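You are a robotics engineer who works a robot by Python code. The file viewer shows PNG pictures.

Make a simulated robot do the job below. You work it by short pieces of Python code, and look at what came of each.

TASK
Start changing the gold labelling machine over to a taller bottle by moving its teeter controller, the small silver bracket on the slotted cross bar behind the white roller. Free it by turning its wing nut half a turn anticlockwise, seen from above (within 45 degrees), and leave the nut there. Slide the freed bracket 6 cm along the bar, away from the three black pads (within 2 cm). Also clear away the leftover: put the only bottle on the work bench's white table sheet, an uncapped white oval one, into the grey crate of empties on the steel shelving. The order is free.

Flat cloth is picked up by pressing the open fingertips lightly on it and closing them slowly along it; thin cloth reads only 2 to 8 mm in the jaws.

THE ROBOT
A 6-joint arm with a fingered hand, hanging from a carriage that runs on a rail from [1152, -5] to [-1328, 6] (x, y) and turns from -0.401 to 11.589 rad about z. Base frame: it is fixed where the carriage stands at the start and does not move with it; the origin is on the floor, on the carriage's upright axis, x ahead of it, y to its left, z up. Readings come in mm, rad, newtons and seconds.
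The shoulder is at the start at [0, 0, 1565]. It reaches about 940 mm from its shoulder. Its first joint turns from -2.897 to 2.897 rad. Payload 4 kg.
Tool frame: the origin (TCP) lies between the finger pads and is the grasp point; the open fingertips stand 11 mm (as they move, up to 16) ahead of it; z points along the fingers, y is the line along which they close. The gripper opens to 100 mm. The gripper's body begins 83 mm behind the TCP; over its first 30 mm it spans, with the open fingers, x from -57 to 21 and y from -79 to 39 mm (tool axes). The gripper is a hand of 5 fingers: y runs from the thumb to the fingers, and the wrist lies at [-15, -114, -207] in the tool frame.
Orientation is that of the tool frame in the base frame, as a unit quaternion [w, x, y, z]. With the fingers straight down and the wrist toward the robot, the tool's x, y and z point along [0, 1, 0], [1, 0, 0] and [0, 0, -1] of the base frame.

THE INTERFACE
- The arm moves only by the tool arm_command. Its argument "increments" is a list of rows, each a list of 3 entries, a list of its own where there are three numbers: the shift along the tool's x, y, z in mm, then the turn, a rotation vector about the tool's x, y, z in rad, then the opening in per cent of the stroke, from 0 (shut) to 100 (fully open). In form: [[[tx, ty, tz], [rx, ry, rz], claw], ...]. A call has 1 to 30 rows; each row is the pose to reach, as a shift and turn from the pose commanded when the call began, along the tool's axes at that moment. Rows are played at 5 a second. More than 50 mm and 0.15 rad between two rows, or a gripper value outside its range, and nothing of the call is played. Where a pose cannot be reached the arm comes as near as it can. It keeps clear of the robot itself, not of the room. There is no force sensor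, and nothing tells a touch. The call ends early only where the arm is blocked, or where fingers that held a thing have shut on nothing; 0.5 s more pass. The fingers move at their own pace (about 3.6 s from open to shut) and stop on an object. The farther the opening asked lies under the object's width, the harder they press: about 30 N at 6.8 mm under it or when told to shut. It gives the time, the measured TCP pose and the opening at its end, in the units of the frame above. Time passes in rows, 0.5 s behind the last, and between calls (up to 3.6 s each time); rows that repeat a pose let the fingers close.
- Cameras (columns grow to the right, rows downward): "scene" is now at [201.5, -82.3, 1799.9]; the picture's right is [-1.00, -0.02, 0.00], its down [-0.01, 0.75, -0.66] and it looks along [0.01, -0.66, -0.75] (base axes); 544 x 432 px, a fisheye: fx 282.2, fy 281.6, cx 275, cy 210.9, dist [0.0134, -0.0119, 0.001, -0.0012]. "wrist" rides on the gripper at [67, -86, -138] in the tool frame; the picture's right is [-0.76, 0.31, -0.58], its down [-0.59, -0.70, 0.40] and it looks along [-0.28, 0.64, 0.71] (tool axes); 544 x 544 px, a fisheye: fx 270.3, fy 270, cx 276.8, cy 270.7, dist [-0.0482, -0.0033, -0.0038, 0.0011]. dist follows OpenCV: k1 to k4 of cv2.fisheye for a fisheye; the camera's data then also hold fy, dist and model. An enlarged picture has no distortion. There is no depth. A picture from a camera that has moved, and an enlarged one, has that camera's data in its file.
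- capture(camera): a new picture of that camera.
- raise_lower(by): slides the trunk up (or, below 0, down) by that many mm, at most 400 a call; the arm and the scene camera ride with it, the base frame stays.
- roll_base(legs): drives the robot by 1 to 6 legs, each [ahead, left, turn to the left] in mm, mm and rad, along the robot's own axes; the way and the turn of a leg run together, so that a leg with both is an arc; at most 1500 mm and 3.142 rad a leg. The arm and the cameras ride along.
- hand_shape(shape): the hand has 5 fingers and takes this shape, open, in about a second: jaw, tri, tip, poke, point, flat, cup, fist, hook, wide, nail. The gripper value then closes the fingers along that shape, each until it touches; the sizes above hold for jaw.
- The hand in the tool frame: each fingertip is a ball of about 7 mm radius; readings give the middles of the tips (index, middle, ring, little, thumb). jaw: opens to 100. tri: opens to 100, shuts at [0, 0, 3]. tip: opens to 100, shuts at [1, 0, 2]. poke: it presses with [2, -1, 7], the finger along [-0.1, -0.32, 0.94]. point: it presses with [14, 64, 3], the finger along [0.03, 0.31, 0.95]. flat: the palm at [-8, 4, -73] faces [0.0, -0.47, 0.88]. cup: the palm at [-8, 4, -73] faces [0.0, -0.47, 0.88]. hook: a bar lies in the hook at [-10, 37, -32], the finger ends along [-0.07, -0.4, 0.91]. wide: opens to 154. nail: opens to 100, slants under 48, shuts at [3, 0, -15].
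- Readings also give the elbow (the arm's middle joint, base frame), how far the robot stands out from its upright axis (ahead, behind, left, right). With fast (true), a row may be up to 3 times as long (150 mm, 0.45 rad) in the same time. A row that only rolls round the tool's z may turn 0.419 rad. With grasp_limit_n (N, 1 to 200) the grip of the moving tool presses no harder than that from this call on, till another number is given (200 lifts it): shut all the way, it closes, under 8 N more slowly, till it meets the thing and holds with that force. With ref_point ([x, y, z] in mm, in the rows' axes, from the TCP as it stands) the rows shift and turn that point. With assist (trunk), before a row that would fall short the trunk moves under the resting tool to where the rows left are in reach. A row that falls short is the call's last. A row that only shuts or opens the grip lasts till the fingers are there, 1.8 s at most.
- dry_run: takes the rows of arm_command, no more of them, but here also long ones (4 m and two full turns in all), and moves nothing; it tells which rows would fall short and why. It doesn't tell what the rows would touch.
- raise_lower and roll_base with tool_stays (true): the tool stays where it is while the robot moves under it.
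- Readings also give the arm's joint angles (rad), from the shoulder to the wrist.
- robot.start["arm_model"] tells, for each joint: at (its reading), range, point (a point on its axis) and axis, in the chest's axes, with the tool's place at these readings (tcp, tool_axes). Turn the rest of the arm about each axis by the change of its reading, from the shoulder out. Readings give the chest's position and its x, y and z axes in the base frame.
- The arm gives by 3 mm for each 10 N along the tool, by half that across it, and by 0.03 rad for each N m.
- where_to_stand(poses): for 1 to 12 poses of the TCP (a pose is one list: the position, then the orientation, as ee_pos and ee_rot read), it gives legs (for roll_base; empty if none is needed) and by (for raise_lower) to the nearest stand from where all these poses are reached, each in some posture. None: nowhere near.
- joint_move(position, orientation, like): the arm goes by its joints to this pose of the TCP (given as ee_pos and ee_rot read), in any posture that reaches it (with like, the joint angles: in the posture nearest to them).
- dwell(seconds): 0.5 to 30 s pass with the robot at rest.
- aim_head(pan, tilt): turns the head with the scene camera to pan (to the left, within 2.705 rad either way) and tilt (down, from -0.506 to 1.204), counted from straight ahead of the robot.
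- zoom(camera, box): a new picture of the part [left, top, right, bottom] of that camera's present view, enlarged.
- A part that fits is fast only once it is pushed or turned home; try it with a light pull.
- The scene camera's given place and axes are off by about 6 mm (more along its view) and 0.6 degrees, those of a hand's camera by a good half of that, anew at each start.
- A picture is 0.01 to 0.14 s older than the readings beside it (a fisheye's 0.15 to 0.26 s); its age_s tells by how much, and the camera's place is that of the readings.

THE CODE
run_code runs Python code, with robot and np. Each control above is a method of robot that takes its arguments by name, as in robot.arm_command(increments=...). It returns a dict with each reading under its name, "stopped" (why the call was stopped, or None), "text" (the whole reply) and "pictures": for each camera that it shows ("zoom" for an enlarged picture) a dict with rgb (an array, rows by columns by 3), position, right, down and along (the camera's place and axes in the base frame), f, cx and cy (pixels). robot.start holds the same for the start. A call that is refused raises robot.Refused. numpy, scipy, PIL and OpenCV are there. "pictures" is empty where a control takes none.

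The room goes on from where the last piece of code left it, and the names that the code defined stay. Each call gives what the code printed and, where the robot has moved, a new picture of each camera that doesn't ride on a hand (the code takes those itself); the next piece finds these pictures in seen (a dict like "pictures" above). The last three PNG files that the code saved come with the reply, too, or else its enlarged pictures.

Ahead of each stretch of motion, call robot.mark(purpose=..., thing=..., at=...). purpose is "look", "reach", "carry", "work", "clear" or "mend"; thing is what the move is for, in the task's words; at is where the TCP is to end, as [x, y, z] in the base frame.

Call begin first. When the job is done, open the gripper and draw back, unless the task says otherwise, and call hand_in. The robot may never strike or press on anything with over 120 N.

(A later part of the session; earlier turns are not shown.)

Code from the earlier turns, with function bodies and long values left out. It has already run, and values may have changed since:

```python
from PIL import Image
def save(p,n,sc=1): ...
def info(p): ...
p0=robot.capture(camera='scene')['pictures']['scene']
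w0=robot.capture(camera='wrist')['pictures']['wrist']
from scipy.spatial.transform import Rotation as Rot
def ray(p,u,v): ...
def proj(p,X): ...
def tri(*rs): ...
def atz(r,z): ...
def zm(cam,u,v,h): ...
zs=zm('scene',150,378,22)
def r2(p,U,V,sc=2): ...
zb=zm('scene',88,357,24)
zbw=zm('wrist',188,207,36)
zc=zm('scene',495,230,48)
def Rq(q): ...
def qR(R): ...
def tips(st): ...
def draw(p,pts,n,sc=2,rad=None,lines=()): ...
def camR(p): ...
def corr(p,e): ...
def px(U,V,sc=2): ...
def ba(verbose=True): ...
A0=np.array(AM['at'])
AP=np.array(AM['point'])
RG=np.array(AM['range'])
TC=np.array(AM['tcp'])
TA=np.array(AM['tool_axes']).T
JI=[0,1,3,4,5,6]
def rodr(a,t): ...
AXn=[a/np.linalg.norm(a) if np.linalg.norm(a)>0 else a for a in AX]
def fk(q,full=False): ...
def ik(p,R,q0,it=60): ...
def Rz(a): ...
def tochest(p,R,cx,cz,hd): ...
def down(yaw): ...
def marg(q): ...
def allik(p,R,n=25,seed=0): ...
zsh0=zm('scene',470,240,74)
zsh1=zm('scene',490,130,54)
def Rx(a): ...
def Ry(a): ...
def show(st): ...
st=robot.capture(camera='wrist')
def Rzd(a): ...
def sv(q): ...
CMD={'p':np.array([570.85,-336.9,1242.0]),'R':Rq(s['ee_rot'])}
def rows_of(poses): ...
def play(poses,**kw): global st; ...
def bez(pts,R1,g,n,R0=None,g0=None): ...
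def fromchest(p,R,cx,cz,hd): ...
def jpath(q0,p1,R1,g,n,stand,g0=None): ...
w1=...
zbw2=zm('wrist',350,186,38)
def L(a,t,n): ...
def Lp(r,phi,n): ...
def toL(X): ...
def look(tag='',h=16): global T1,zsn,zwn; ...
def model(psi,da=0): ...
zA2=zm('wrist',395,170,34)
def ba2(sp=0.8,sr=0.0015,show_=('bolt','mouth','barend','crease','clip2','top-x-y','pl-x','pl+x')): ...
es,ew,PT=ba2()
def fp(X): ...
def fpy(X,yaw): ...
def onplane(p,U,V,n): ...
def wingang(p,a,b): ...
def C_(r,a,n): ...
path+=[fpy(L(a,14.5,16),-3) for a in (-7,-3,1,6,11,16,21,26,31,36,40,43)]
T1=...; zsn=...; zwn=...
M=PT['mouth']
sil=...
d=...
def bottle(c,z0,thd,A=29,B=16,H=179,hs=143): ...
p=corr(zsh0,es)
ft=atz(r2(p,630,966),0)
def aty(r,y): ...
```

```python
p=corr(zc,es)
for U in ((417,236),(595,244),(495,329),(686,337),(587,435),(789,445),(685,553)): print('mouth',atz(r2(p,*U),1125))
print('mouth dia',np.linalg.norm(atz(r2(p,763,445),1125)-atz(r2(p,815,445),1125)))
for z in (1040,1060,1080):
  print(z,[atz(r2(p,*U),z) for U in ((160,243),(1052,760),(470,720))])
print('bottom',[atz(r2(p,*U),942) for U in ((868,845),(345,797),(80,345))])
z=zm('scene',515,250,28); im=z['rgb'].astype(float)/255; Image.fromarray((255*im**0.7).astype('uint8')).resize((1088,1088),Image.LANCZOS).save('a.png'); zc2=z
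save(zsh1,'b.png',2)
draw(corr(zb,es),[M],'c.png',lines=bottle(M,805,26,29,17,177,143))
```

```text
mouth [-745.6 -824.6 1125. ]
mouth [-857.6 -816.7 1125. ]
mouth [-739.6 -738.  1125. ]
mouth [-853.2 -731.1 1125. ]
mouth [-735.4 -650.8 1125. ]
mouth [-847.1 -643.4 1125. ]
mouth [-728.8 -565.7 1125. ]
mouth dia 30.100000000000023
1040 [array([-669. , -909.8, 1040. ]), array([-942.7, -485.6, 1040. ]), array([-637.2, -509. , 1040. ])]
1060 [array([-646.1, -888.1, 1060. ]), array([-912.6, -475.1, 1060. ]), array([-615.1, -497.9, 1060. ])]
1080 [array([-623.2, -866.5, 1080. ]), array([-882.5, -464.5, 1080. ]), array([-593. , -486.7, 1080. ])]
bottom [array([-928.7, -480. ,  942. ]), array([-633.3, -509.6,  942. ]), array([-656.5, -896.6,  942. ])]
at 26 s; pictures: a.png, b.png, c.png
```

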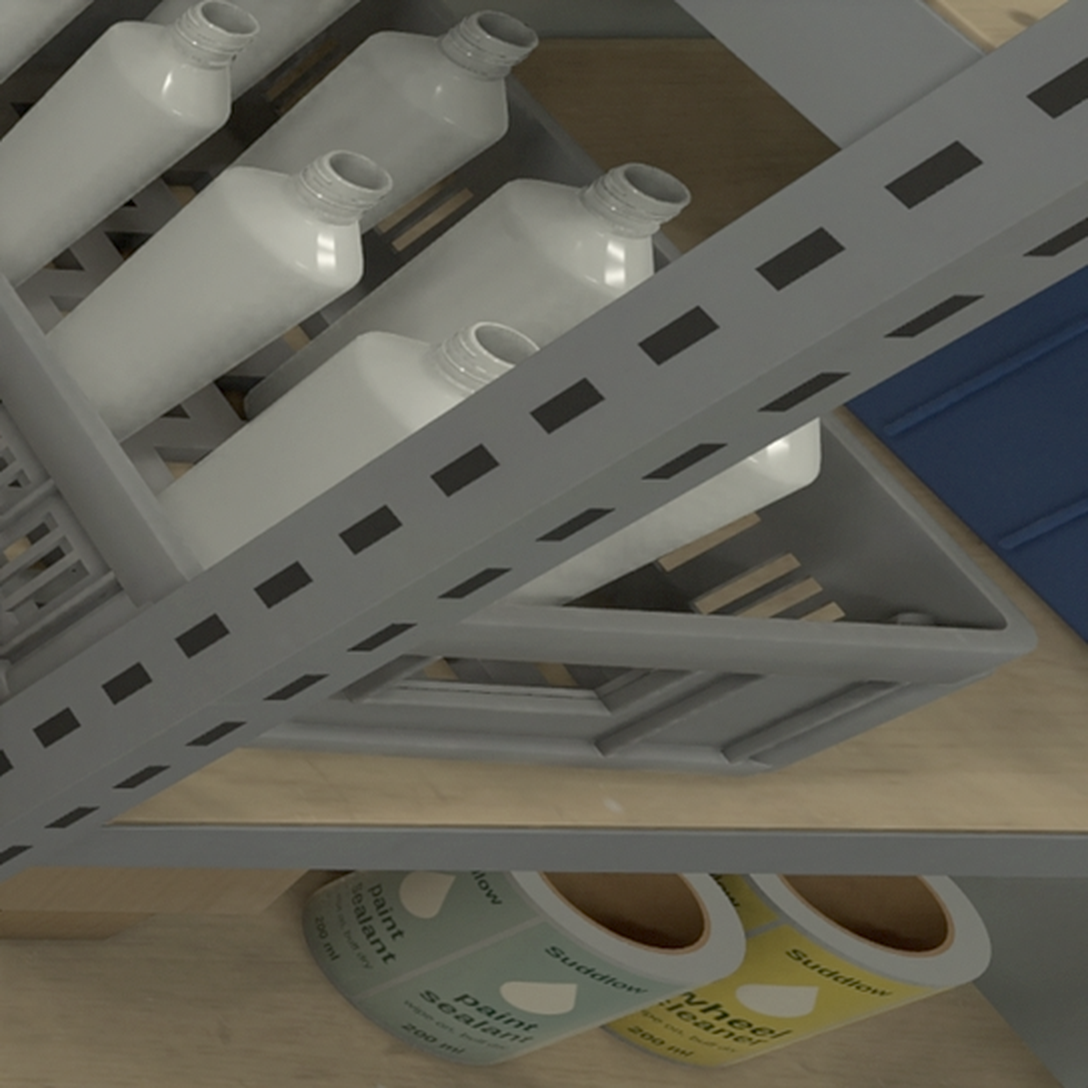

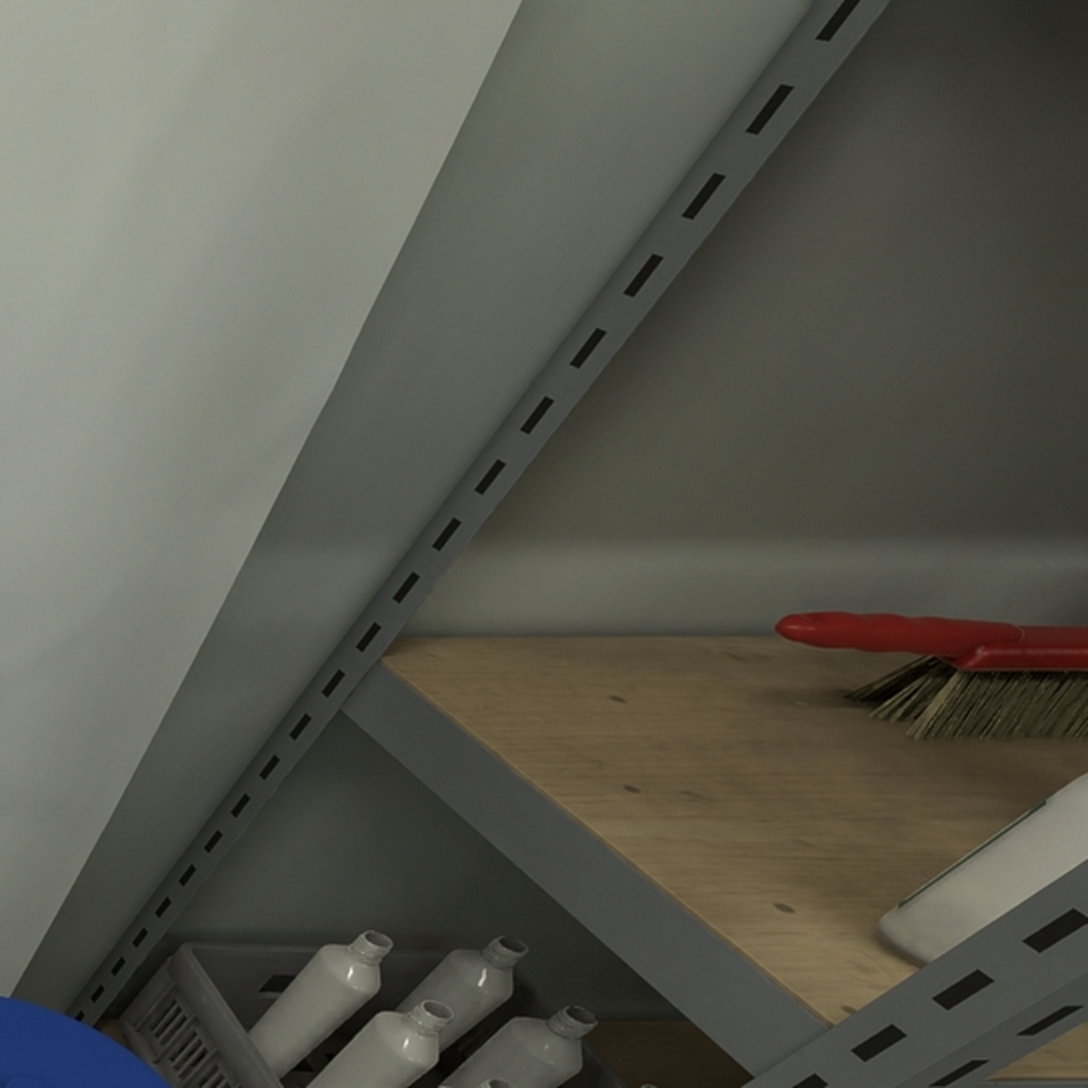

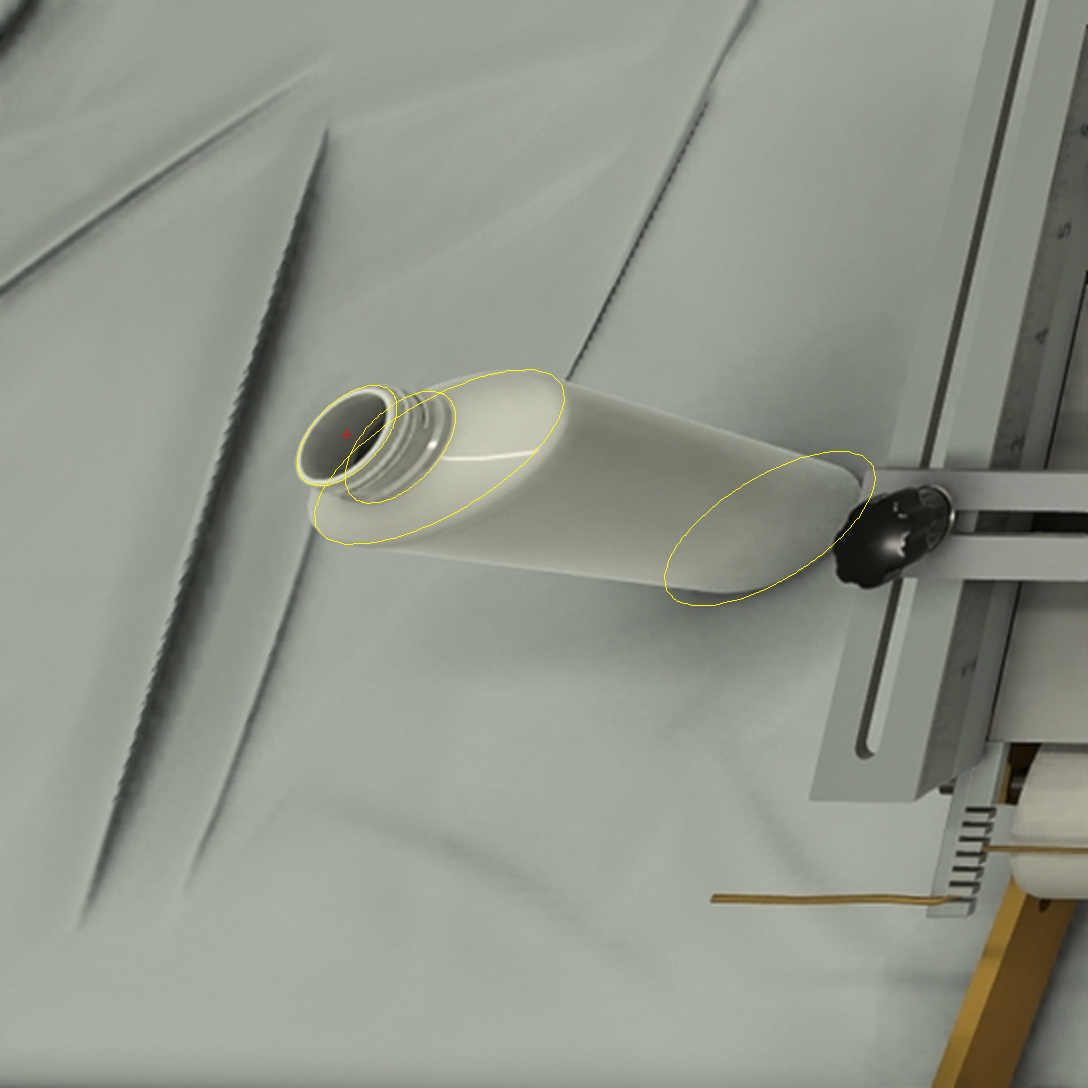

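```python
import time
def side(hd,p,up=True):
    h=np.array([np.cos(np.radians(hd)),np.sin(np.radians(hd)),0]); c,s_=np.cos(np.radians(p)),np.sin(np.radians(p))
    z=h*c-np.array([0,0,s_]); x=(h*s_+np.array([0,0,c]))*(1 if up else -1); return np.array([x,np.cross(z,x),z]).T
def fkb(Q):
    n=len(Q); R=np.tile(np.eye(3),(n,1,1)); t=np.zeros((n,3)); pts=[];axs=[]
    for j in JI:
        pts.append(R@AP[j]+t); axs.append(R@AXn[j]); a=AXn[j]; K=np.array([[0,-a[2],a[1]],[a[2],0,-a[0]],[-a[1],a[0],0]]); th=(Q[:,j]-A0[j])[:,None,None]
        Rj=np.eye(3)+np.sin(th)*K+(1-np.cos(th))*(K@K); t=t+np.einsum('nij,nj->ni',R,AP[j]-Rj@AP[j]); R=R@Rj
    return R@TC+t,R@TA,np.stack(pts,1),np.stack(axs,1)
def ikb(P,Rt,Q,it=40):
    Q=Q.copy()
    for _ in range(it):
        pc,Rc,pts,axs=fkb(Q); D=Rt@Rc.transpose(0,2,1)
        w=0.5*np.stack([D[:,2,1]-D[:,1,2],D[:,0,2]-D[:,2,0],D[:,1,0]-D[:,0,1]],1); sn=np.linalg.norm(w,axis=1); cs=(np.trace(D,axis1=1,axis2=2)-1)/2
        e=np.c_[(P-pc)/300,w*(np.arctan2(sn,cs)/np.maximum(sn,1e-9))[:,None]]
        Jt=np.concatenate([np.cross(axs,pc[:,None]-pts)/300,axs],2)
        dq=np.linalg.solve(Jt@Jt.transpose(0,2,1)+1e-3*np.eye(6),(Jt@e[...,None]))[...,0]; dq*=np.minimum(1,0.5/np.maximum(np.abs(dq).max(1),1e-9))[:,None]
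        Q[:,JI]+=dq; Q=np.clip(Q,RG[:,0],RG[:,1])
    return Q,np.linalg.norm(e,axis=1),np.linalg.svd(Jt,compute_uv=False)[:,-1]
def beststand(p,R,cxs,czs,ns=6,top=2):
    S=[(cx,cz) for cx in cxs for cz in czs for _ in range(ns)]; rs=np.random.RandomState(1)
    P=np.array([tochest(p,R,cx,cz,0)[0] for cx,cz in S]); Q=RG[:,0]+rs.rand(len(S),7)*(RG[:,1]-RG[:,0])
    W=P+R@np.array([-15,-114,-207]); Q[:,0]=np.clip(-np.arctan2(W[:,1],W[:,0]),-2.8,2.8); Q[:,1]=0.4;Q[:,3]=1.2
    Q,e,sg=ikb(P,R,Q); m=np.minimum(Q-RG[:,0],RG[:,1]-Q)[:,JI].min(1); sc=np.where(e<2e-3,np.minimum(m,2*sg),-1)
    out=[]
    for sgn in (-1,1):
        s2=np.where(np.sign(Q[:,5])==sgn,sc,-1); i=s2.argmax()
        if s2[i]>0: out.append((S[i],Q[i,JI].round(2).tolist(),round(float(sc[i]),2),int((s2>0.1).sum())))
    return out
t0=time.time()
for up in (True,False):
  for pp in (15,40):
    for hd in (208,240,270,300,330,0,28):
        print('pick',up,pp,hd,beststand([895,-189,955],side(hd,pp,up),range(150,1151,100),(1250,1400,1565,1640)))
print(time.time()-t0)
```

```text
pick True 15 208 []
pick True 15 240 [((1150, 1400), [-2.03, -0.87, 2.03, -1.42, -0.16, 1.0], 0.05, 0), ((1050, 1400), [-2.85, -1.07, 2.09, -0.68, 0.23, 1.07], 0.01, 0)]
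pick True 15 270 [((1050, 1640), [-0.74, -0.46, 0.95, -0.56, -1.89, -1.23], 0.12, 3), ((1050, 1400), [1.66, -0.98, 2.11, 0.57, 0.16, 1.65], 0.18, 5)]
pick True 15 300 [((950, 1640), [-1.14, -0.19, 0.52, -1.21, -1.88, -0.6], 0.09, 0), ((850, 1565), [1.94, -0.77, 1.44, -0.29, 0.67, 1.18], 0.38, 3)]
pick True 15 330 [((850, 1640), [-1.65, -0.2, 0.53, -1.2, -1.89, -0.61], 0.09, 0), ((850, 1565), [0.75, -0.76, 1.41, 0.53, 0.62, 1.83], 0.4, 4)]
pick True 15 0 [((150, 1250), [0.05, 0.57, 1.23, 0.66, -0.4, 1.27], 0.77, 33), ((450, 1565), [0.13, -0.1, 1.12, 0.54, 0.27, 1.69], 0.45, 21)]
pick True 15 28 [((150, 1250), [0.38, 0.52, 1.3, -0.22, -0.46, 1.47], 0.81, 27), ((450, 1565), [0.9, -0.0, 1.0, -0.73, 0.23, 1.03], 0.44, 18)]
pick True 40 208 [((650, 1565), [0.51, 0.69, 0.22, -0.51, -1.97, -1.68], 0.03, 0), ((1050, 1565), [-2.04, -1.11, 1.6, -0.71, 0.29, 0.37], 0.04, 0)]
pick True 40 240 [((1150, 1640), [1.64, -0.4, 1.32, 0.98, -0.24, 1.73], 0.27, 11), ((1050, 1640), [-2.44, -0.76, 1.39, -0.79, 0.1, 0.36], 0.39, 1)]
pick True 40 270 [((1050, 1400), [1.86, -0.97, 2.4, 0.46, -0.41, 1.18], 0.13, 8), ((1050, 1640), [1.77, -0.63, 1.47, 0.49, 0.1, 1.48], 0.11, 6)]
pick True 40 300 [((1050, 1640), [0.59, -0.79, 1.3, 0.94, -0.0, 2.07], 0.36, 8), ((950, 1640), [1.3, -0.72, 1.47, 0.45, 0.2, 1.48], 0.29, 2)]
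pick True 40 330 [((550, 1640), [-0.28, 0.02, 0.91, 1.24, -0.43, 1.81], 0.23, 10), ((850, 1640), [0.8, -0.73, 1.47, 0.43, 0.21, 1.47], 0.29, 4)]
pick True 40 0 [((350, 1565), [0.07, 0.15, 1.13, 0.62, -0.31, 1.3], 0.68, 69), ((350, 1640), [0.08, 0.34, 0.56, 0.58, 0.01, 1.52], 0.27, 7)]
pick True 40 28 [((350, 1565), [0.49, 0.1, 1.2, -0.18, -0.27, 1.05], 0.73, 69), ((350, 1640), [0.48, 0.26, 0.72, -0.17, 0.05, 0.99], 0.42, 3)]
pick False 15 208 [((1150, 1400), [0.65, -1.13, 2.1, 1.27, -0.05, -0.83], 0.03, 0), ((1050, 1400), [1.52, -1.01, 2.22, 0.47, 0.12, -1.25], 0.14, 4)]
pick False 15 240 [((950, 1640), [1.13, -0.64, 1.16, 0.43, 0.78, -1.04], 0.41, 3)]
pick False 15 270 [((350, 1400), [-0.18, 0.28, 1.31, 1.09, -0.22, -1.43], 0.37, 24), ((450, 1565), [-0.24, 0.18, 0.83, 1.1, 0.04, -0.9], 0.36, 6)]
pick False 15 300 [((150, 1250), [0.09, 0.57, 1.31, 0.33, -0.51, -1.51], 0.81, 33), ((350, 1565), [0.16, 0.11, 1.0, 0.22, 0.24, -1.31], 0.55, 21)]
pick False 15 330 [((150, 1250), [0.43, 0.6, 1.28, -0.63, -0.46, -1.23], 0.83, 29), ((450, 1565), [0.95, 0.02, 1.05, -1.05, 0.04, -1.85], 0.42, 7)]
pick False 15 0 [((250, 1250), [0.74, 0.73, 1.08, -1.45, -0.24, -1.17], 0.01, 0)]
pick False 15 28 []
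pick False 40 208 [((1050, 1640), [0.73, -0.75, 1.5, 0.9, -0.09, -0.37], 0.32, 8), ((850, 1565), [2.81, -1.04, 1.82, -0.76, 0.0, -1.71], 0.05, 0)]
pick False 40 240 [((550, 1640), [-0.23, 0.18, 0.82, 1.24, -0.43, -0.46], 0.23, 21), ((950, 1640), [0.61, -0.82, 1.54, 0.6, 0.15, -0.59], 0.33, 4)]
pick False 40 270 [((450, 1565), [-0.05, -0.01, 1.39, 0.77, -0.41, -0.95], 0.69, 53), ((750, 1640), [0.6, -0.65, 1.59, 0.17, 0.08, -0.99], 0.06, 0)]
pick False 40 300 [((350, 1565), [0.31, 0.1, 1.28, -0.04, -0.34, -1.11], 0.79, 69), ((750, 1640), [-0.8, -0.84, 1.48, 0.85, 0.02, -0.32], 0.31, 1)]
pick False 40 330 [((350, 1565), [0.67, 0.26, 1.05, -0.82, -0.37, -1.33], 0.63, 47)]
pick False 40 0 [((950, 1640), [1.96, 0.51, 0.17, 1.3, -1.93, 0.98], 0.08, 0)]
pick False 40 28 [((850, 1640), [1.45, 0.5, 0.17, 1.33, -1.95, 0.96], 0.06, 0)]
1.1976864337921143
at 26 s; pictures: none, as the robot has not moved
```

```python
for up in (True,False):
  for pp in (15,40):
    for hd in (206,236,266,296,326):
        print('place',up,pp,hd,beststand([-785,-545,1150],side(hd,pp,up),range(-1300,-199,100),(1250,1400,1565,1640)))
```

```text
place True 15 206 []
place True 15 236 [((-200, 1400), [2.19, 0.7, 1.14, 0.69, -0.42, 1.23], 0.67, 38), ((-400, 1640), [1.81, 0.51, 0.68, 0.98, 0.0, 1.74], 0.3, 4)]
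place True 15 266 [((-500, 1565), [1.91, 0.06, 1.6, 0.4, -0.29, 1.37], 0.75, 86), ((-300, 1640), [2.38, 0.47, 0.79, -0.07, 0.1, 1.39], 0.47, 10)]
place True 15 296 [((-600, 1640), [2.15, 0.01, 1.42, -0.36, -0.08, 1.36], 0.71, 111), ((-400, 1640), [2.55, 0.49, 0.72, -0.75, 0.05, 1.17], 0.31, 5)]
place True 15 326 [((-1100, 1565), [0.96, 0.1, 1.56, 0.3, -0.29, 1.39], 0.76, 104), ((-1200, 1640), [0.75, 0.34, 0.98, 0.49, 0.01, 1.53], 0.56, 3)]
place True 40 206 []
place True 40 236 [((-300, 1565), [2.02, 0.66, 0.97, 0.95, -0.57, 1.05], 0.52, 42)]
place True 40 266 [((-400, 1640), [2.11, 0.28, 1.33, 0.32, -0.58, 1.09], 0.75, 71)]
place True 40 296 [((-600, 1640), [2.02, 0.04, 1.65, -0.14, -0.66, 1.12], 0.63, 100)]
place True 40 326 [((-1200, 1640), [0.72, 0.41, 1.14, 0.64, -0.53, 1.12], 0.76, 96)]
place False 15 206 [((-500, 1640), [1.98, 0.08, 1.44, 0.05, -0.15, -1.41], 0.77, 106)]
place False 15 236 [((-1000, 1565), [0.82, 0.12, 1.62, 0.71, -0.34, -1.53], 0.76, 113)]
place False 15 266 [((-1200, 1565), [0.8, 0.28, 1.4, 0.18, -0.32, -1.43], 0.82, 80), ((-1300, 1640), [0.65, 0.62, 0.61, 0.32, 0.11, -1.3], 0.32, 3)]
place False 15 296 [((-1300, 1400), [1.01, 0.59, 1.44, -0.66, -0.59, -1.13], 0.78, 42), ((-1300, 1640), [0.99, 0.63, 0.59, -0.52, 0.1, -1.59], 0.3, 5)]
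place False 15 326 [((-1300, 1400), [1.2, 0.99, 0.69, -1.29, -0.24, -1.31], 0.17, 5)]
place False 40 206 [((-500, 1640), [2.1, 0.17, 1.55, -0.21, -0.69, -1.07], 0.65, 101)]
place False 40 236 [((-1100, 1640), [0.77, 0.33, 1.34, 0.65, -0.62, -1.17], 0.8, 94)]
place False 40 266 [((-1200, 1640), [0.91, 0.38, 1.26, -0.05, -0.61, -1.1], 0.79, 70)]
place False 40 296 [((-1300, 1565), [1.02, 0.7, 0.95, -0.71, -0.6, -1.04], 0.63, 36)]
place False 40 326 []
at 26 s; pictures: none, as the robot has not moved
```

```python
qs=np.array([0.5,0.1,0,1.3,-0.2,-0.5,1.05])
for hd in (28,40,50):
  for cx in (280,350,420):
    R=side(hd,50); out=[]
    for p in (np.array([895,-189,973])-120*R[:,2],[895,-189,973],[880,-180,1230]):
        q,e=ik(*tochest(p,R,cx,1565,0),qs); out.append((q[JI].round(2).tolist(),round(float(sv(q)),2)) if e<1e-3 else None)
    print('pick',hd,cx,out)
qs2=np.array([1.5,0.1,0,1.6,0.1,-0.8,1.1])
for cz in (1565,1645):
 for hd in (290,305):
  for cx in (-700,-800,-900,-1000,-1100):
    R=side(hd,50); out=[]
    for p,tl in (([-785,-330,1235],-15),([-785,-490,1225],-15),([-785,-540,1115],0)):
        q,e=ik(*tochest(p,Rx(tl)@R,cx,cz,0),qs2); out.append((q[JI].round(2).tolist(),round(float(sv(q)),2)) if e<1e-3 else None)
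    print('place',cz,hd,cx,out)
```

```text
pick 28 280 [([0.51, 0.13, 1.6, -0.15, -0.81, 0.98], 0.29), ([0.34, 0.3, 1.08, 0.03, -0.46, 0.96], 0.38), ([0.3, 0.32, 1.85, 0.19, -1.26, 0.81], 0.09)]
pick 28 350 [([0.64, -0.03, 1.78, -0.31, -0.83, 1.02], 0.25), ([0.41, 0.1, 1.35, -0.03, -0.53, 0.94], 0.38), ([0.43, 0.17, 2.08, -0.19, -1.33, 1.1], 0.04)]
pick 28 420 [([0.84, -0.17, 1.92, -0.54, -0.82, 1.07], 0.23), ([0.51, -0.07, 1.54, -0.13, -0.56, 0.93], 0.33), None]
pick 40 280 [([0.67, 0.24, 1.45, -0.56, -0.76, 1.03], 0.35), ([0.46, 0.35, 1.0, -0.26, -0.45, 0.88], 0.33), ([0.55, 0.41, 1.77, -0.85, -1.17, 1.52], 0.15)]
pick 40 350 [([0.81, 0.1, 1.64, -0.74, -0.79, 1.09], 0.32), ([0.56, 0.15, 1.28, -0.36, -0.53, 0.89], 0.39), ([0.68, 0.34, 1.96, -1.31, -1.15, 1.9], 0.13)]
pick 40 420 [([1.0, -0.01, 1.78, -0.97, -0.78, 1.15], 0.3), ([0.69, -0.01, 1.47, -0.49, -0.56, 0.88], 0.36), None]
pick 50 280 [([0.75, 0.37, 1.26, -0.8, -0.7, 1.0], 0.39), ([0.55, 0.44, 0.86, -0.48, -0.42, 0.79], 0.27), ([0.63, 0.5, 1.65, -1.17, -1.03, 1.64], 0.24)]
pick 50 350 [([0.89, 0.24, 1.46, -0.98, -0.74, 1.09], 0.39), ([0.65, 0.23, 1.16, -0.59, -0.52, 0.83], 0.36), None]
pick 50 420 [([1.05, 0.13, 1.61, -1.19, -0.73, 1.15], 0.37), ([0.79, 0.08, 1.37, -0.74, -0.57, 0.84], 0.39), None]
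place 1565 290 -700 [None, ([1.46, -0.08, 2.22, 0.84, -0.87, 0.63], 0.16), ([1.49, 0.08, 1.83, 0.83, -0.92, 0.63], 0.22)]
place 1565 290 -800 [None, ([1.06, 0.03, 2.18, 1.33, -0.7, 0.41], 0.23), ([1.18, 0.15, 1.77, 1.19, -0.84, 0.54], 0.27)]
place 1565 290 -900 [None, None, ([0.94, 0.28, 1.6, 1.4, -0.75, 0.56], 0.34)]
place 1565 290 -1000 [None, None, None]
place 1565 290 -1100 [None, None, ([0.63, 0.67, 0.91, 1.46, -0.66, 0.93], 0.25)]
place 1565 305 -700 [None, ([1.86, -0.15, 2.23, -0.11, -0.92, 1.08], 0.14), ([1.75, 0.02, 1.88, 0.1, -0.98, 0.91], 0.19)]
place 1565 305 -800 [None, ([1.29, -0.12, 2.24, 0.74, -0.86, 0.62], 0.16), ([1.37, 0.04, 1.87, 0.64, -0.95, 0.69], 0.2)]
place 1565 305 -900 [None, ([0.9, 0.03, 2.15, 1.23, -0.71, 0.4], 0.23), ([1.06, 0.14, 1.77, 1.02, -0.87, 0.58], 0.25)]
place 1565 305 -1000 [None, ([0.67, 0.2, 1.95, 1.43, -0.58, 0.39], 0.33), ([0.84, 0.29, 1.57, 1.22, -0.79, 0.6], 0.33)]
place 1565 305 -1100 [None, None, ([0.68, 0.48, 1.26, 1.28, -0.72, 0.74], 0.37)]
place 1645 290 -700 [([1.41, -0.65, 2.36, 0.65, -0.54, 0.99], 0.08), ([1.51, -0.18, 2.03, 0.59, -0.66, 0.92], 0.23), ([1.52, 0.03, 1.62, 0.6, -0.73, 0.89], 0.31)]
place 1645 290 -800 [None, ([1.09, -0.09, 1.97, 1.07, -0.59, 0.79], 0.28), ([1.21, 0.09, 1.55, 0.93, -0.7, 0.87], 0.34)]
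place 1645 290 -900 [None, ([0.8, 0.07, 1.82, 1.37, -0.51, 0.75], 0.36), ([0.96, 0.22, 1.38, 1.16, -0.67, 0.91], 0.39)]
place 1645 290 -1000 [None, None, ([0.77, 0.41, 1.09, 1.26, -0.64, 1.03], 0.32)]
place 1645 290 -1100 [None, None, ([0.64, 0.71, 0.54, 1.22, -0.58, 1.34], 0.14)]
place 1645 305 -700 [([2.57, -0.6, 2.34, -0.85, -0.52, 1.16], 0.12), ([1.85, -0.21, 2.04, -0.08, -0.66, 1.04], 0.22), ([1.76, -0.0, 1.66, 0.07, -0.74, 0.94], 0.29)]
place 1645 305 -800 [([0.73, -0.63, 2.36, 1.13, -0.48, 0.86], 0.11), ([1.34, -0.21, 2.05, 0.52, -0.64, 0.88], 0.22), ([1.41, -0.0, 1.66, 0.45, -0.74, 0.9], 0.29)]
place 1645 305 -900 [None, ([0.93, -0.08, 1.95, 0.99, -0.58, 0.75], 0.29), ([1.09, 0.09, 1.56, 0.78, -0.71, 0.88], 0.33)]
place 1645 305 -1000 [None, ([0.68, 0.1, 1.75, 1.24, -0.52, 0.73], 0.37), ([0.86, 0.25, 1.35, 0.98, -0.67, 0.92], 0.4)]
place 1645 305 -1100 [None, ([0.53, 0.32, 1.45, 1.35, -0.46, 0.81], 0.39), ([0.7, 0.46, 1.01, 1.06, -0.61, 1.06], 0.31)]
at 26 s; pictures: none, as the robot has not moved
```

```python
hub=tri(r2(corr(w0,ew),455,858),r2(corr(w1,ew),657,913),r2(corr(p0,es),372,580)); print('hub',hub)
def atx(r,x): o,d=r; return (o+d*(x-o[0])/d[0]).round(1)
for U in ((530,805),(812,975),(700,850),(650,930)): 
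    X=atx(r2(corr(w1,ew),*U),hub[0][0]); print(X,np.linalg.norm(X-hub[0]).round())
for U in ((325,790),(603,903)): 
    X=atx(r2(corr(w0,ew),*U),hub[0][0]); print(X,np.linalg.norm(X-hub[0]).round())
HS=[((6,56,0),9),((-11,57,4),9),((14,64,-4),9),((0,-58,3),9),((12,55,-28),12),((-10,55,-28),12),((-9,7,-24),12),((-25,7,-26),12),((-42,7,-34),12),((-43,54,-21),9),((-28,58,0),9),((5,-55,-30),14),((5,15,-65),22),((-38,15,-70),22),((0,-40,-80),26),((-33,-30,-105),26),((-15,-72,-151),42),((-15,-114,-207),48),((67,-86,-138),20)]
def spheres(q,stand):
    p,R,pts,axs=fk(q,True); off=np.array([stand[0],-0.0044*stand[0],stand[1]])
    S=[(p+R@np.array(c)+off,r,'h%d'%i) for i,(c,r) in enumerate(HS)]
    for t in np.linspace(0,1,5): S.append((pts[2]+(pts[3]-pts[2])*t+off,48,'fore%.1f'%t))
    for t in np.linspace(0,1,5): S.append((pts[2]*t+off,58,'upper%.1f'%t))
    return S
def dbox(c,lo,hi): return np.linalg.norm(np.maximum(0,np.maximum(np.array(lo)-c,c-np.array(hi))))
def dmach(c):
    l=toL(c); H=hub[0]
    return {'reel':np.hypot(max(0,np.hypot(c[1]-H[1],c[2]-H[2])-125),max(0,H[0]-40-c[0],c[0]-H[0]-170)),'deck':dbox(l,(-165,-165,-200),(205,130,3)),'upright':dbox(l,(50,-10,0),(73,22,46)),'knobR':dbox(l,(168,-12,0),(194,14,25)),'knobsL':dbox(l,(-125,-72,0),(-75,18,27))}
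def clear(path,q,stand,fn):
    for p,R,g in path:
        q,e=ik(*tochest(p,R,*stand),q); m=min((d-r,n,k) for c,r,n in spheres(q,stand) for k,d in fn(c).items())
        print(np.round(p),q[JI].round(2),round(float(e),3),(round(float(m[0])),m[1],m[2]))
    return q
Rg=side(48,50); Pg=np.array([M[0],M[1],973.0])-1.5*np.array([np.cos(np.radians(48)),np.sin(np.radians(48)),0])
Ph=Pg+np.array([-30,-33,85]); DX=310
q0=np.array(st['joint angles'])
a=[fpy(L(39,14,20),-3),fpy(L(33,11,34),-3),fpy(L(28,4,56),-3)]
keep=dict(CMD); CMD['p'],CMD['R']=a[-1][0],a[-1][1]
qh,e=ik(*tochest(Ph-[DX,0,0],Rg,0,1565,0),qs); print(qh,e)
qa,e=ik(*tochest(CMD['p'],CMD['R'],0,1565,0),q0); CMD.update(keep)
def jseg(qa,qb,n,stand,g,ease=(1,1),bump=0):
    out=[]
    for i in range(1,n+1):
        u=i/n; t=0.7*u+0.3*(3*u*u-2*u**3); p,R=fromchest(*fk(qa+(qb-qa)*t),*stand); out.append((p+[0,0,bump*np.sin(np.pi*t)],Rot.from_matrix(R).as_matrix(),g))
    return out
path=a+jseg(qa,qh,13,(0,1565,0),100,bump=20)
clear(path,q0,(0,1565,0),dmach)
for cx in (100,200,310): clear([(path[-1][0]+[cx,0,0],Rg,100)],qh,(cx,1565,0),dmach)
clear([(Pg,Rg,50)],qh,(DX,1565,0),dmach)
print(robot.dry_run(increments=rows_of(path))['text'])
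```

```text
hub (array([ 519. , -473.1,  956.7]), [2.7, 0.6, 3.1])
[ 519.  -360.   900.5] 126.0
[ 519.  -501.6 1082.7] 129.0
[ 519.  -338.5 1063.2] 172.0
[ 519.  -545.5  904.2] 89.0
[ 519.  -348.1  958.3] 125.0
[ 519.  -559.8 1046.5] 125.0
[ 0.71437108  0.27783308  0.          1.37725051 -0.73284141 -0.72216446  1.01980637] 2.1785287458649194e-07
[ 563. -185.  985.] [ 0.34  0.49  1.07 -0.13 -1.16 -0.55] 0.0 (-6, 'h5', 'upright')
[ 557. -183.  999.] [ 0.35  0.46  1.15 -0.16 -1.22 -0.52] 0.0 (3, 'h5', 'upright')
[ 552. -181. 1022.] [ 0.35  0.45  1.25 -0.22 -1.3  -0.47] 0.0 (13, 'h2', 'upright')
[ 553. -186. 1024.] [ 0.38  0.44  1.27 -0.26 -1.27 -0.37] 0.0 (11, 'h2', 'upright')
[ 554. -191. 1028.] [ 0.4   0.43  1.29 -0.31 -1.25 -0.26] 0.0 (11, 'h2', 'upright')
[ 556. -197. 1031.] [ 0.43  0.42  1.31 -0.36 -1.21 -0.14] 0.0 (18, 'h2', 'upright')
[ 557. -201. 1035.] [ 0.46  0.4   1.33 -0.41 -1.18 -0.  ] 0.0 (29, 'h2', 'upright')
[ 558. -206. 1039.] [ 0.49  0.39  1.35 -0.46 -1.13  0.13] 0.0 (36, 'h3', 'knobsL')
[ 559. -210. 1043.] [ 0.53  0.38  1.36 -0.51 -1.09  0.27] 0.0 (37, 'h3', 'knobsL')
[ 560. -213. 1046.] [ 0.56  0.36  1.37 -0.55 -1.04  0.4 ] 0.0 (39, 'h3', 'knobsL')
[ 560. -216. 1049.] [ 0.59  0.35  1.38 -0.59 -0.98  0.52] 0.0 (39, 'h10', 'deck')
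[ 560. -218. 1051.] [ 0.62  0.33  1.38 -0.63 -0.92  0.64] 0.0 (37, 'h10', 'deck')
[ 559. -220. 1053.] [ 0.65  0.32  1.39 -0.66 -0.87  0.75] 0.0 (36, 'h10', 'deck')
[ 558. -221. 1054.] [ 0.67  0.3   1.38 -0.69 -0.81  0.85] 0.0 (34, 'h10', 'deck')
[ 556. -222. 1056.] [ 0.69  0.29  1.38 -0.71 -0.76  0.94] 0.0 (32, 'h10', 'deck')
[ 554. -223. 1058.] [ 0.71  0.28  1.38 -0.73 -0.72  1.02] 0.0 (31, 'h10', 'deck')
[ 654. -223. 1058.] [ 0.71  0.28  1.38 -0.73 -0.72  1.02] 0.0 (31, 'h10', 'deck')
[ 754. -223. 1058.] [ 0.71  0.28  1.38 -0.73 -0.72  1.02] 0.0 (31, 'h10', 'deck')
[ 864. -223. 1058.] [ 0.71  0.28  1.38 -0.73 -0.72  1.02] 0.0 (65, 'h8', 'deck')
[ 894. -190.  973.] [ 0.58  0.32  1.04 -0.49 -0.48  0.83] 0.0 (28, 'h15', 'deck')
every row is in reach
fingertips at the last pose, as now bent (base frame): [[608.0, -259.0, 1069.0], [516.0, -237.0, 1085.0], [505.0, -245.0, 1081.0], [500.0, -255.0, 1076.0], [576.0, -244.0, 1087.0]]
at 26 s; pictures: scene
```

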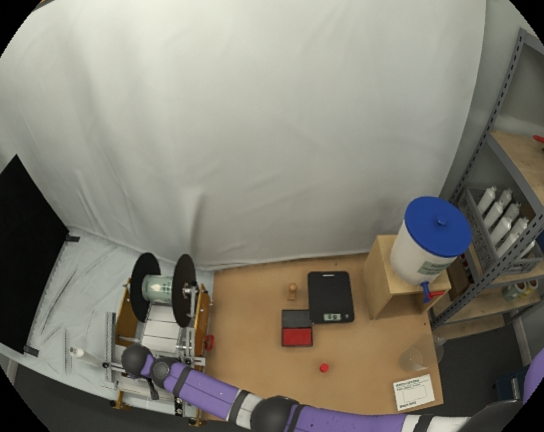

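```python
robot.mark(purpose='clear',thing='teeter controller bracket',at=path[-1][0].tolist())
play(path)
if not st['stopped']:
    w=robot.capture(camera='wrist')['pictures']['wrist']; u=proj(corr(w,ew),L(62,5,15)); zfin=zm('wrist',u[0],u[1],30); draw(corr(zfin,ew),[],'c.png',lines=model(250,62))
    robot.mark(purpose='reach',thing='white oval bottle',at=Pg.tolist())
    st=robot.hand_shape(shape='tri'); show(st)
    st=robot.roll_base(legs=[[DX,0,0]]); show(st)
    T1=tips(st)
    w2=robot.capture(camera='wrist')['pictures']['wrist']; draw(corr(w2,ew),T1,'a.png',rad=7)
    u=proj(corr(w2,ew),M-[0,0,50]); zb3=zm('wrist',u[0],u[1],60); draw(corr(zb3,ew),[M],'b.png',lines=bottle(M,805,28,29,17,177,143))
```

```text
{'stopped': None, 'time': 29.4, 'ee_pos': [555.1, -223.4, 1057.6], 'ee_rot': [-0.139, 0.858, 0.383, 0.313], 'finger_gap': 0.2, 'fingertips': [[14.8, 62.1, -2.9], [-9.8, -18.9, -45.3], [-22.8, -21.8, -51.3], [-34.1, -18.4, -54.3], [17.8, 29.8, -23.3]], 'joint angles': [0.712, 0.281, 0.0, 1.37, -0.73, -0.719, 1.016], 'robot x, y, heading': [-4.8, -0.6, -0.001], 'chest position': [-0.3, 0.0, 1564.9]}
err [ 1.  -0.5 -0.4] [-0.01 -0.09  0.08]
{'stopped': None, 'time': 30.3, 'ee_pos': [556.0, -222.7, 1055.4], 'ee_rot': [-0.139, 0.858, 0.382, 0.314], 'finger_gap': 98.2, 'fingertips': [[8.3, 55.4, 0.0], [-8.9, 51.3, 4.8], [-23.8, -17.2, -42.7], [-34.3, -18.2, -50.4], [1.2, -55.6, 4.1]], 'joint angles': [0.712, 0.279, 0.0, 1.368, -0.726, -0.716, 1.014], 'robot x, y, heading': [-4.8, -0.6, -0.001], 'chest position': [-0.3, 0.1, 1564.9]}
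{'stopped': None, 'time': 32.5, 'ee_pos': [862.7, -226.4, 1056.9], 'ee_rot': [-0.139, 0.859, 0.38, 0.314], 'finger_gap': 99.8, 'fingertips': [[8.3, 55.4, 0.0], [-9.0, 57.3, 3.8], [-23.1, -17.2, -40.5], [-33.3, -16.0, -48.5], [-0.4, -57.2, 2.6]], 'joint angles': [0.712, 0.278, 0.0, 1.37, -0.726, -0.716, 1.014], 'robot x, y, heading': [310.5, -1.0, 0.0], 'chest position': [309.3, -1.7, 1565.0]}
at 32 s; pictures: scene, c.png, a.png, b.png
```

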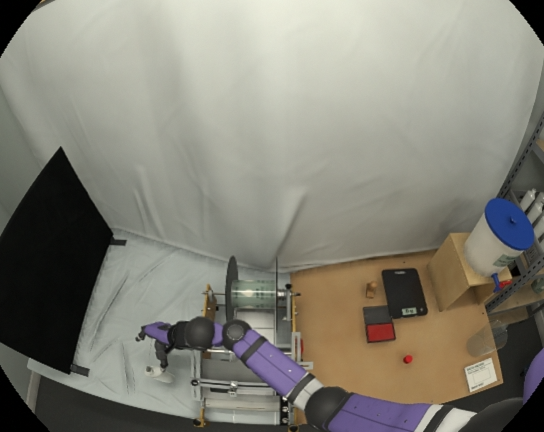

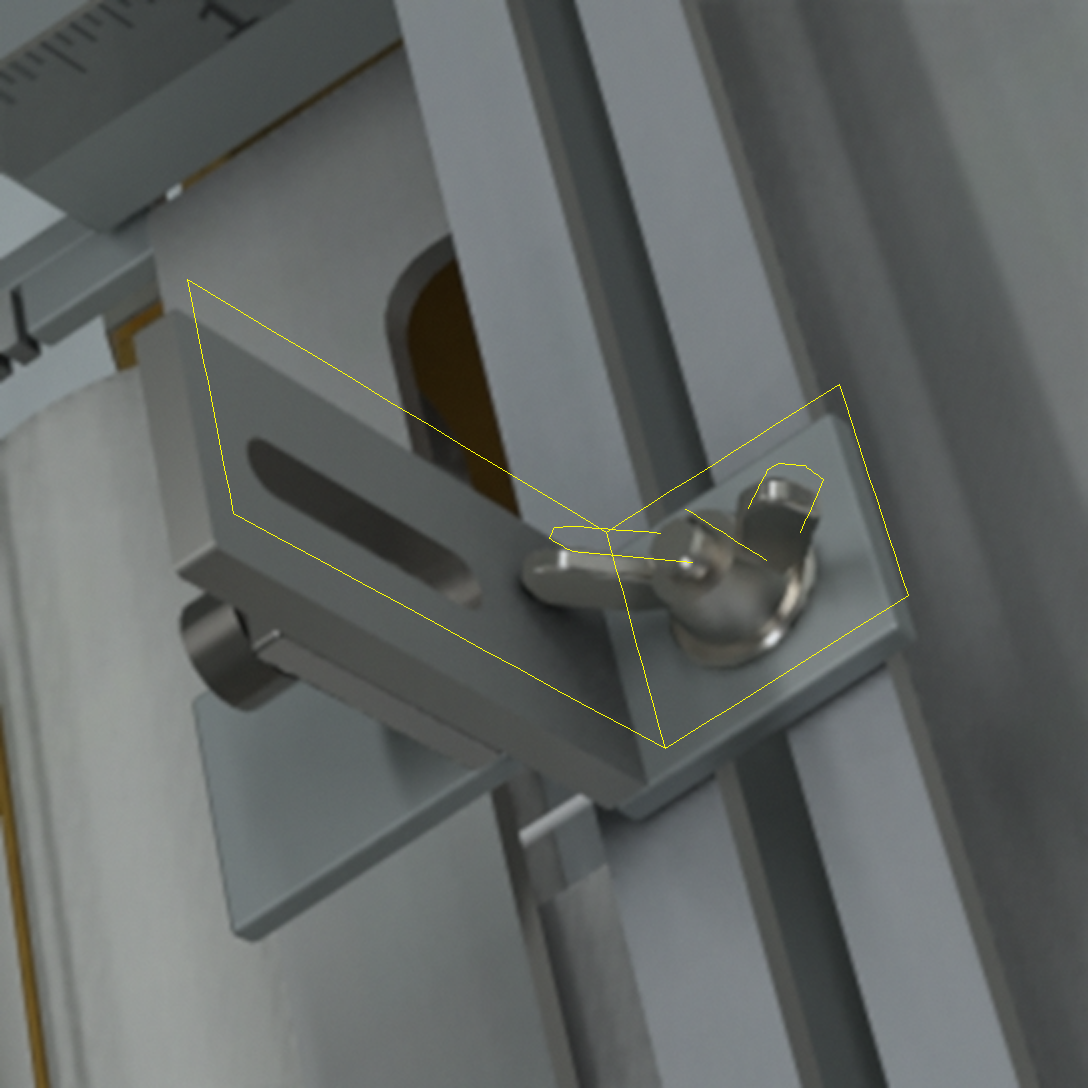

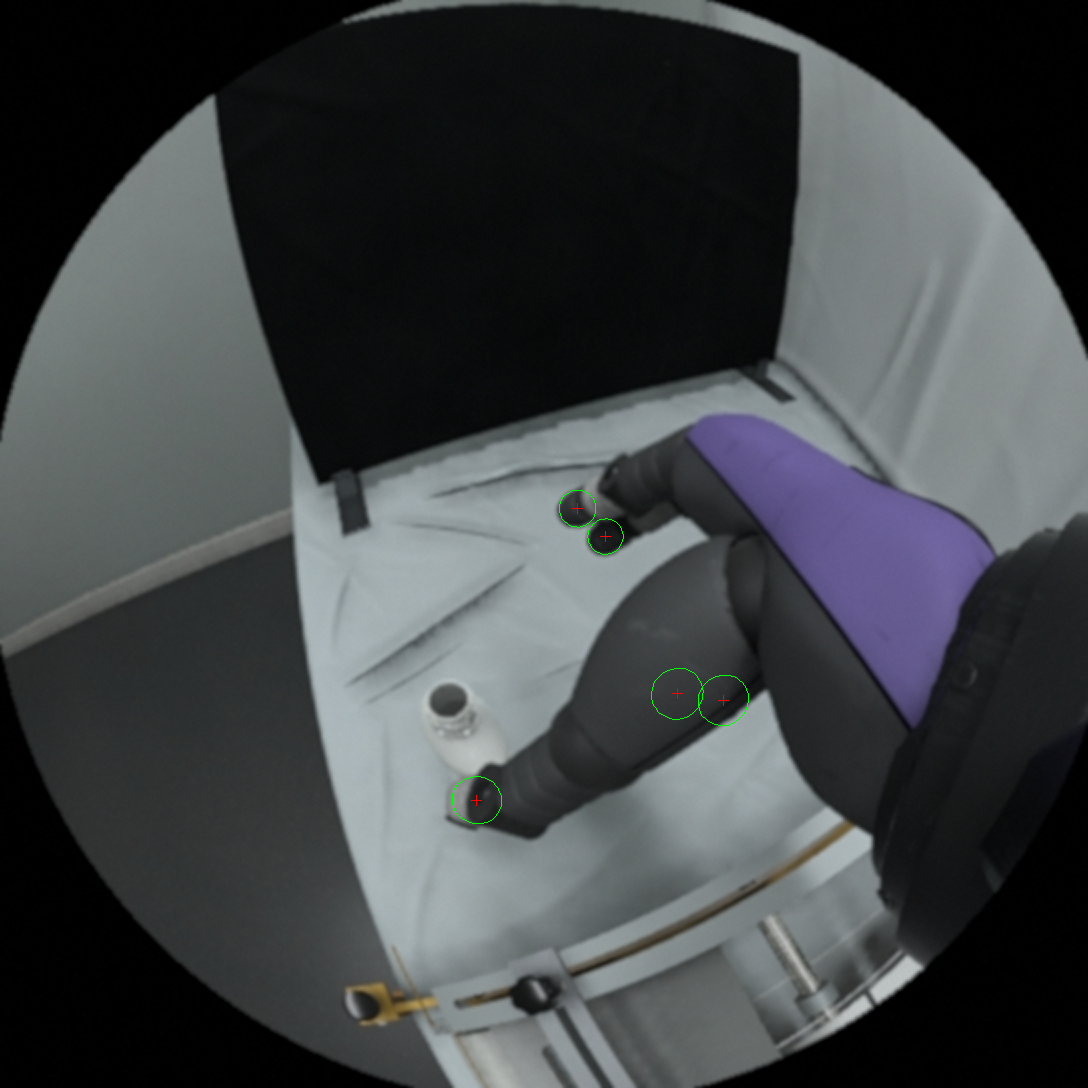

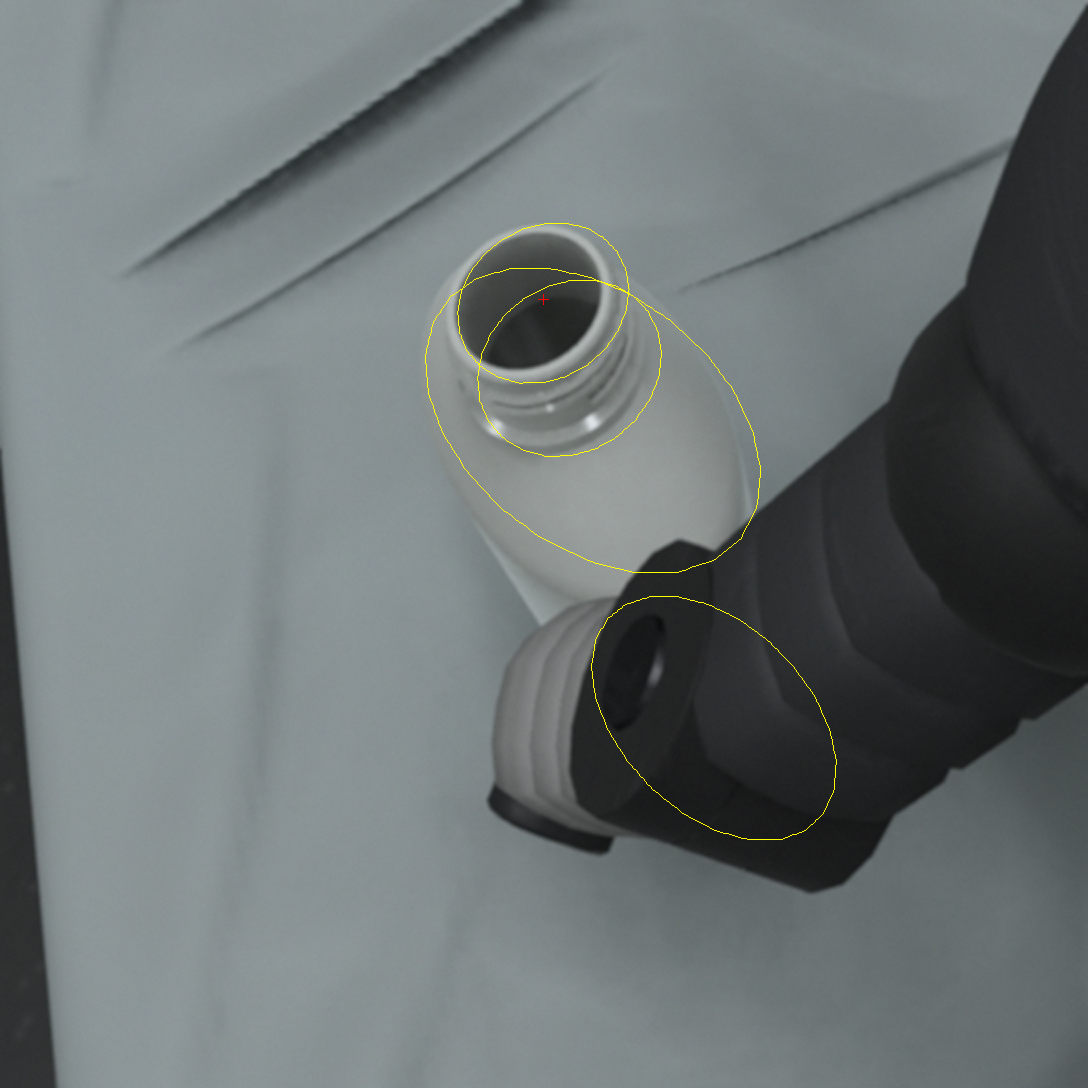

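```python
print(st['chest axes'])
p1=robot.capture(camera='scene')['pictures']['scene']
u=proj(corr(p1,es),L(50,5,10)); zs5=zm('scene',u[0],u[1],12); draw(corr(zs5,es),[],'a.png',lines=model(250,61.5)[:4])
u=proj(corr(p1,es),M-[0,0,50]); zs6=zm('scene',u[0],u[1],15); draw(corr(zs6,es),[M],'b.png',lines=bottle(M,805,19,30,18,177,143))
print(tri(r2(corr(zb3,ew),531,301),r2(corr(zA2,ew),861,451),r2(corr(zbw2,ew),903,416),r2(corr(zbw,ew),746,297)))
print('nut',wingang(corr(zfin,ew),(560,560),(780,488)))
u=proj(corr(p1,es),[-740,-700,1125]); print(u); zc3=zm('scene',518,205,25); save(zc3,'c.png',2)
```

```text
[[1.0, -0.0036, 0.0], [0.0036, 1.0, 0.0], [0.0, 0.0, 1.0]]
(array([ 895.7, -188.6,  982.2]), [1.3, 0.4, 0.9, 0.6])
[62.3  8.7 12.2] [56.9 -8.2 12.2]
nut 72.31558600784405
[544.46565623 208.41882268]
at 32 s; pictures: a.png, b.png, c.png
```

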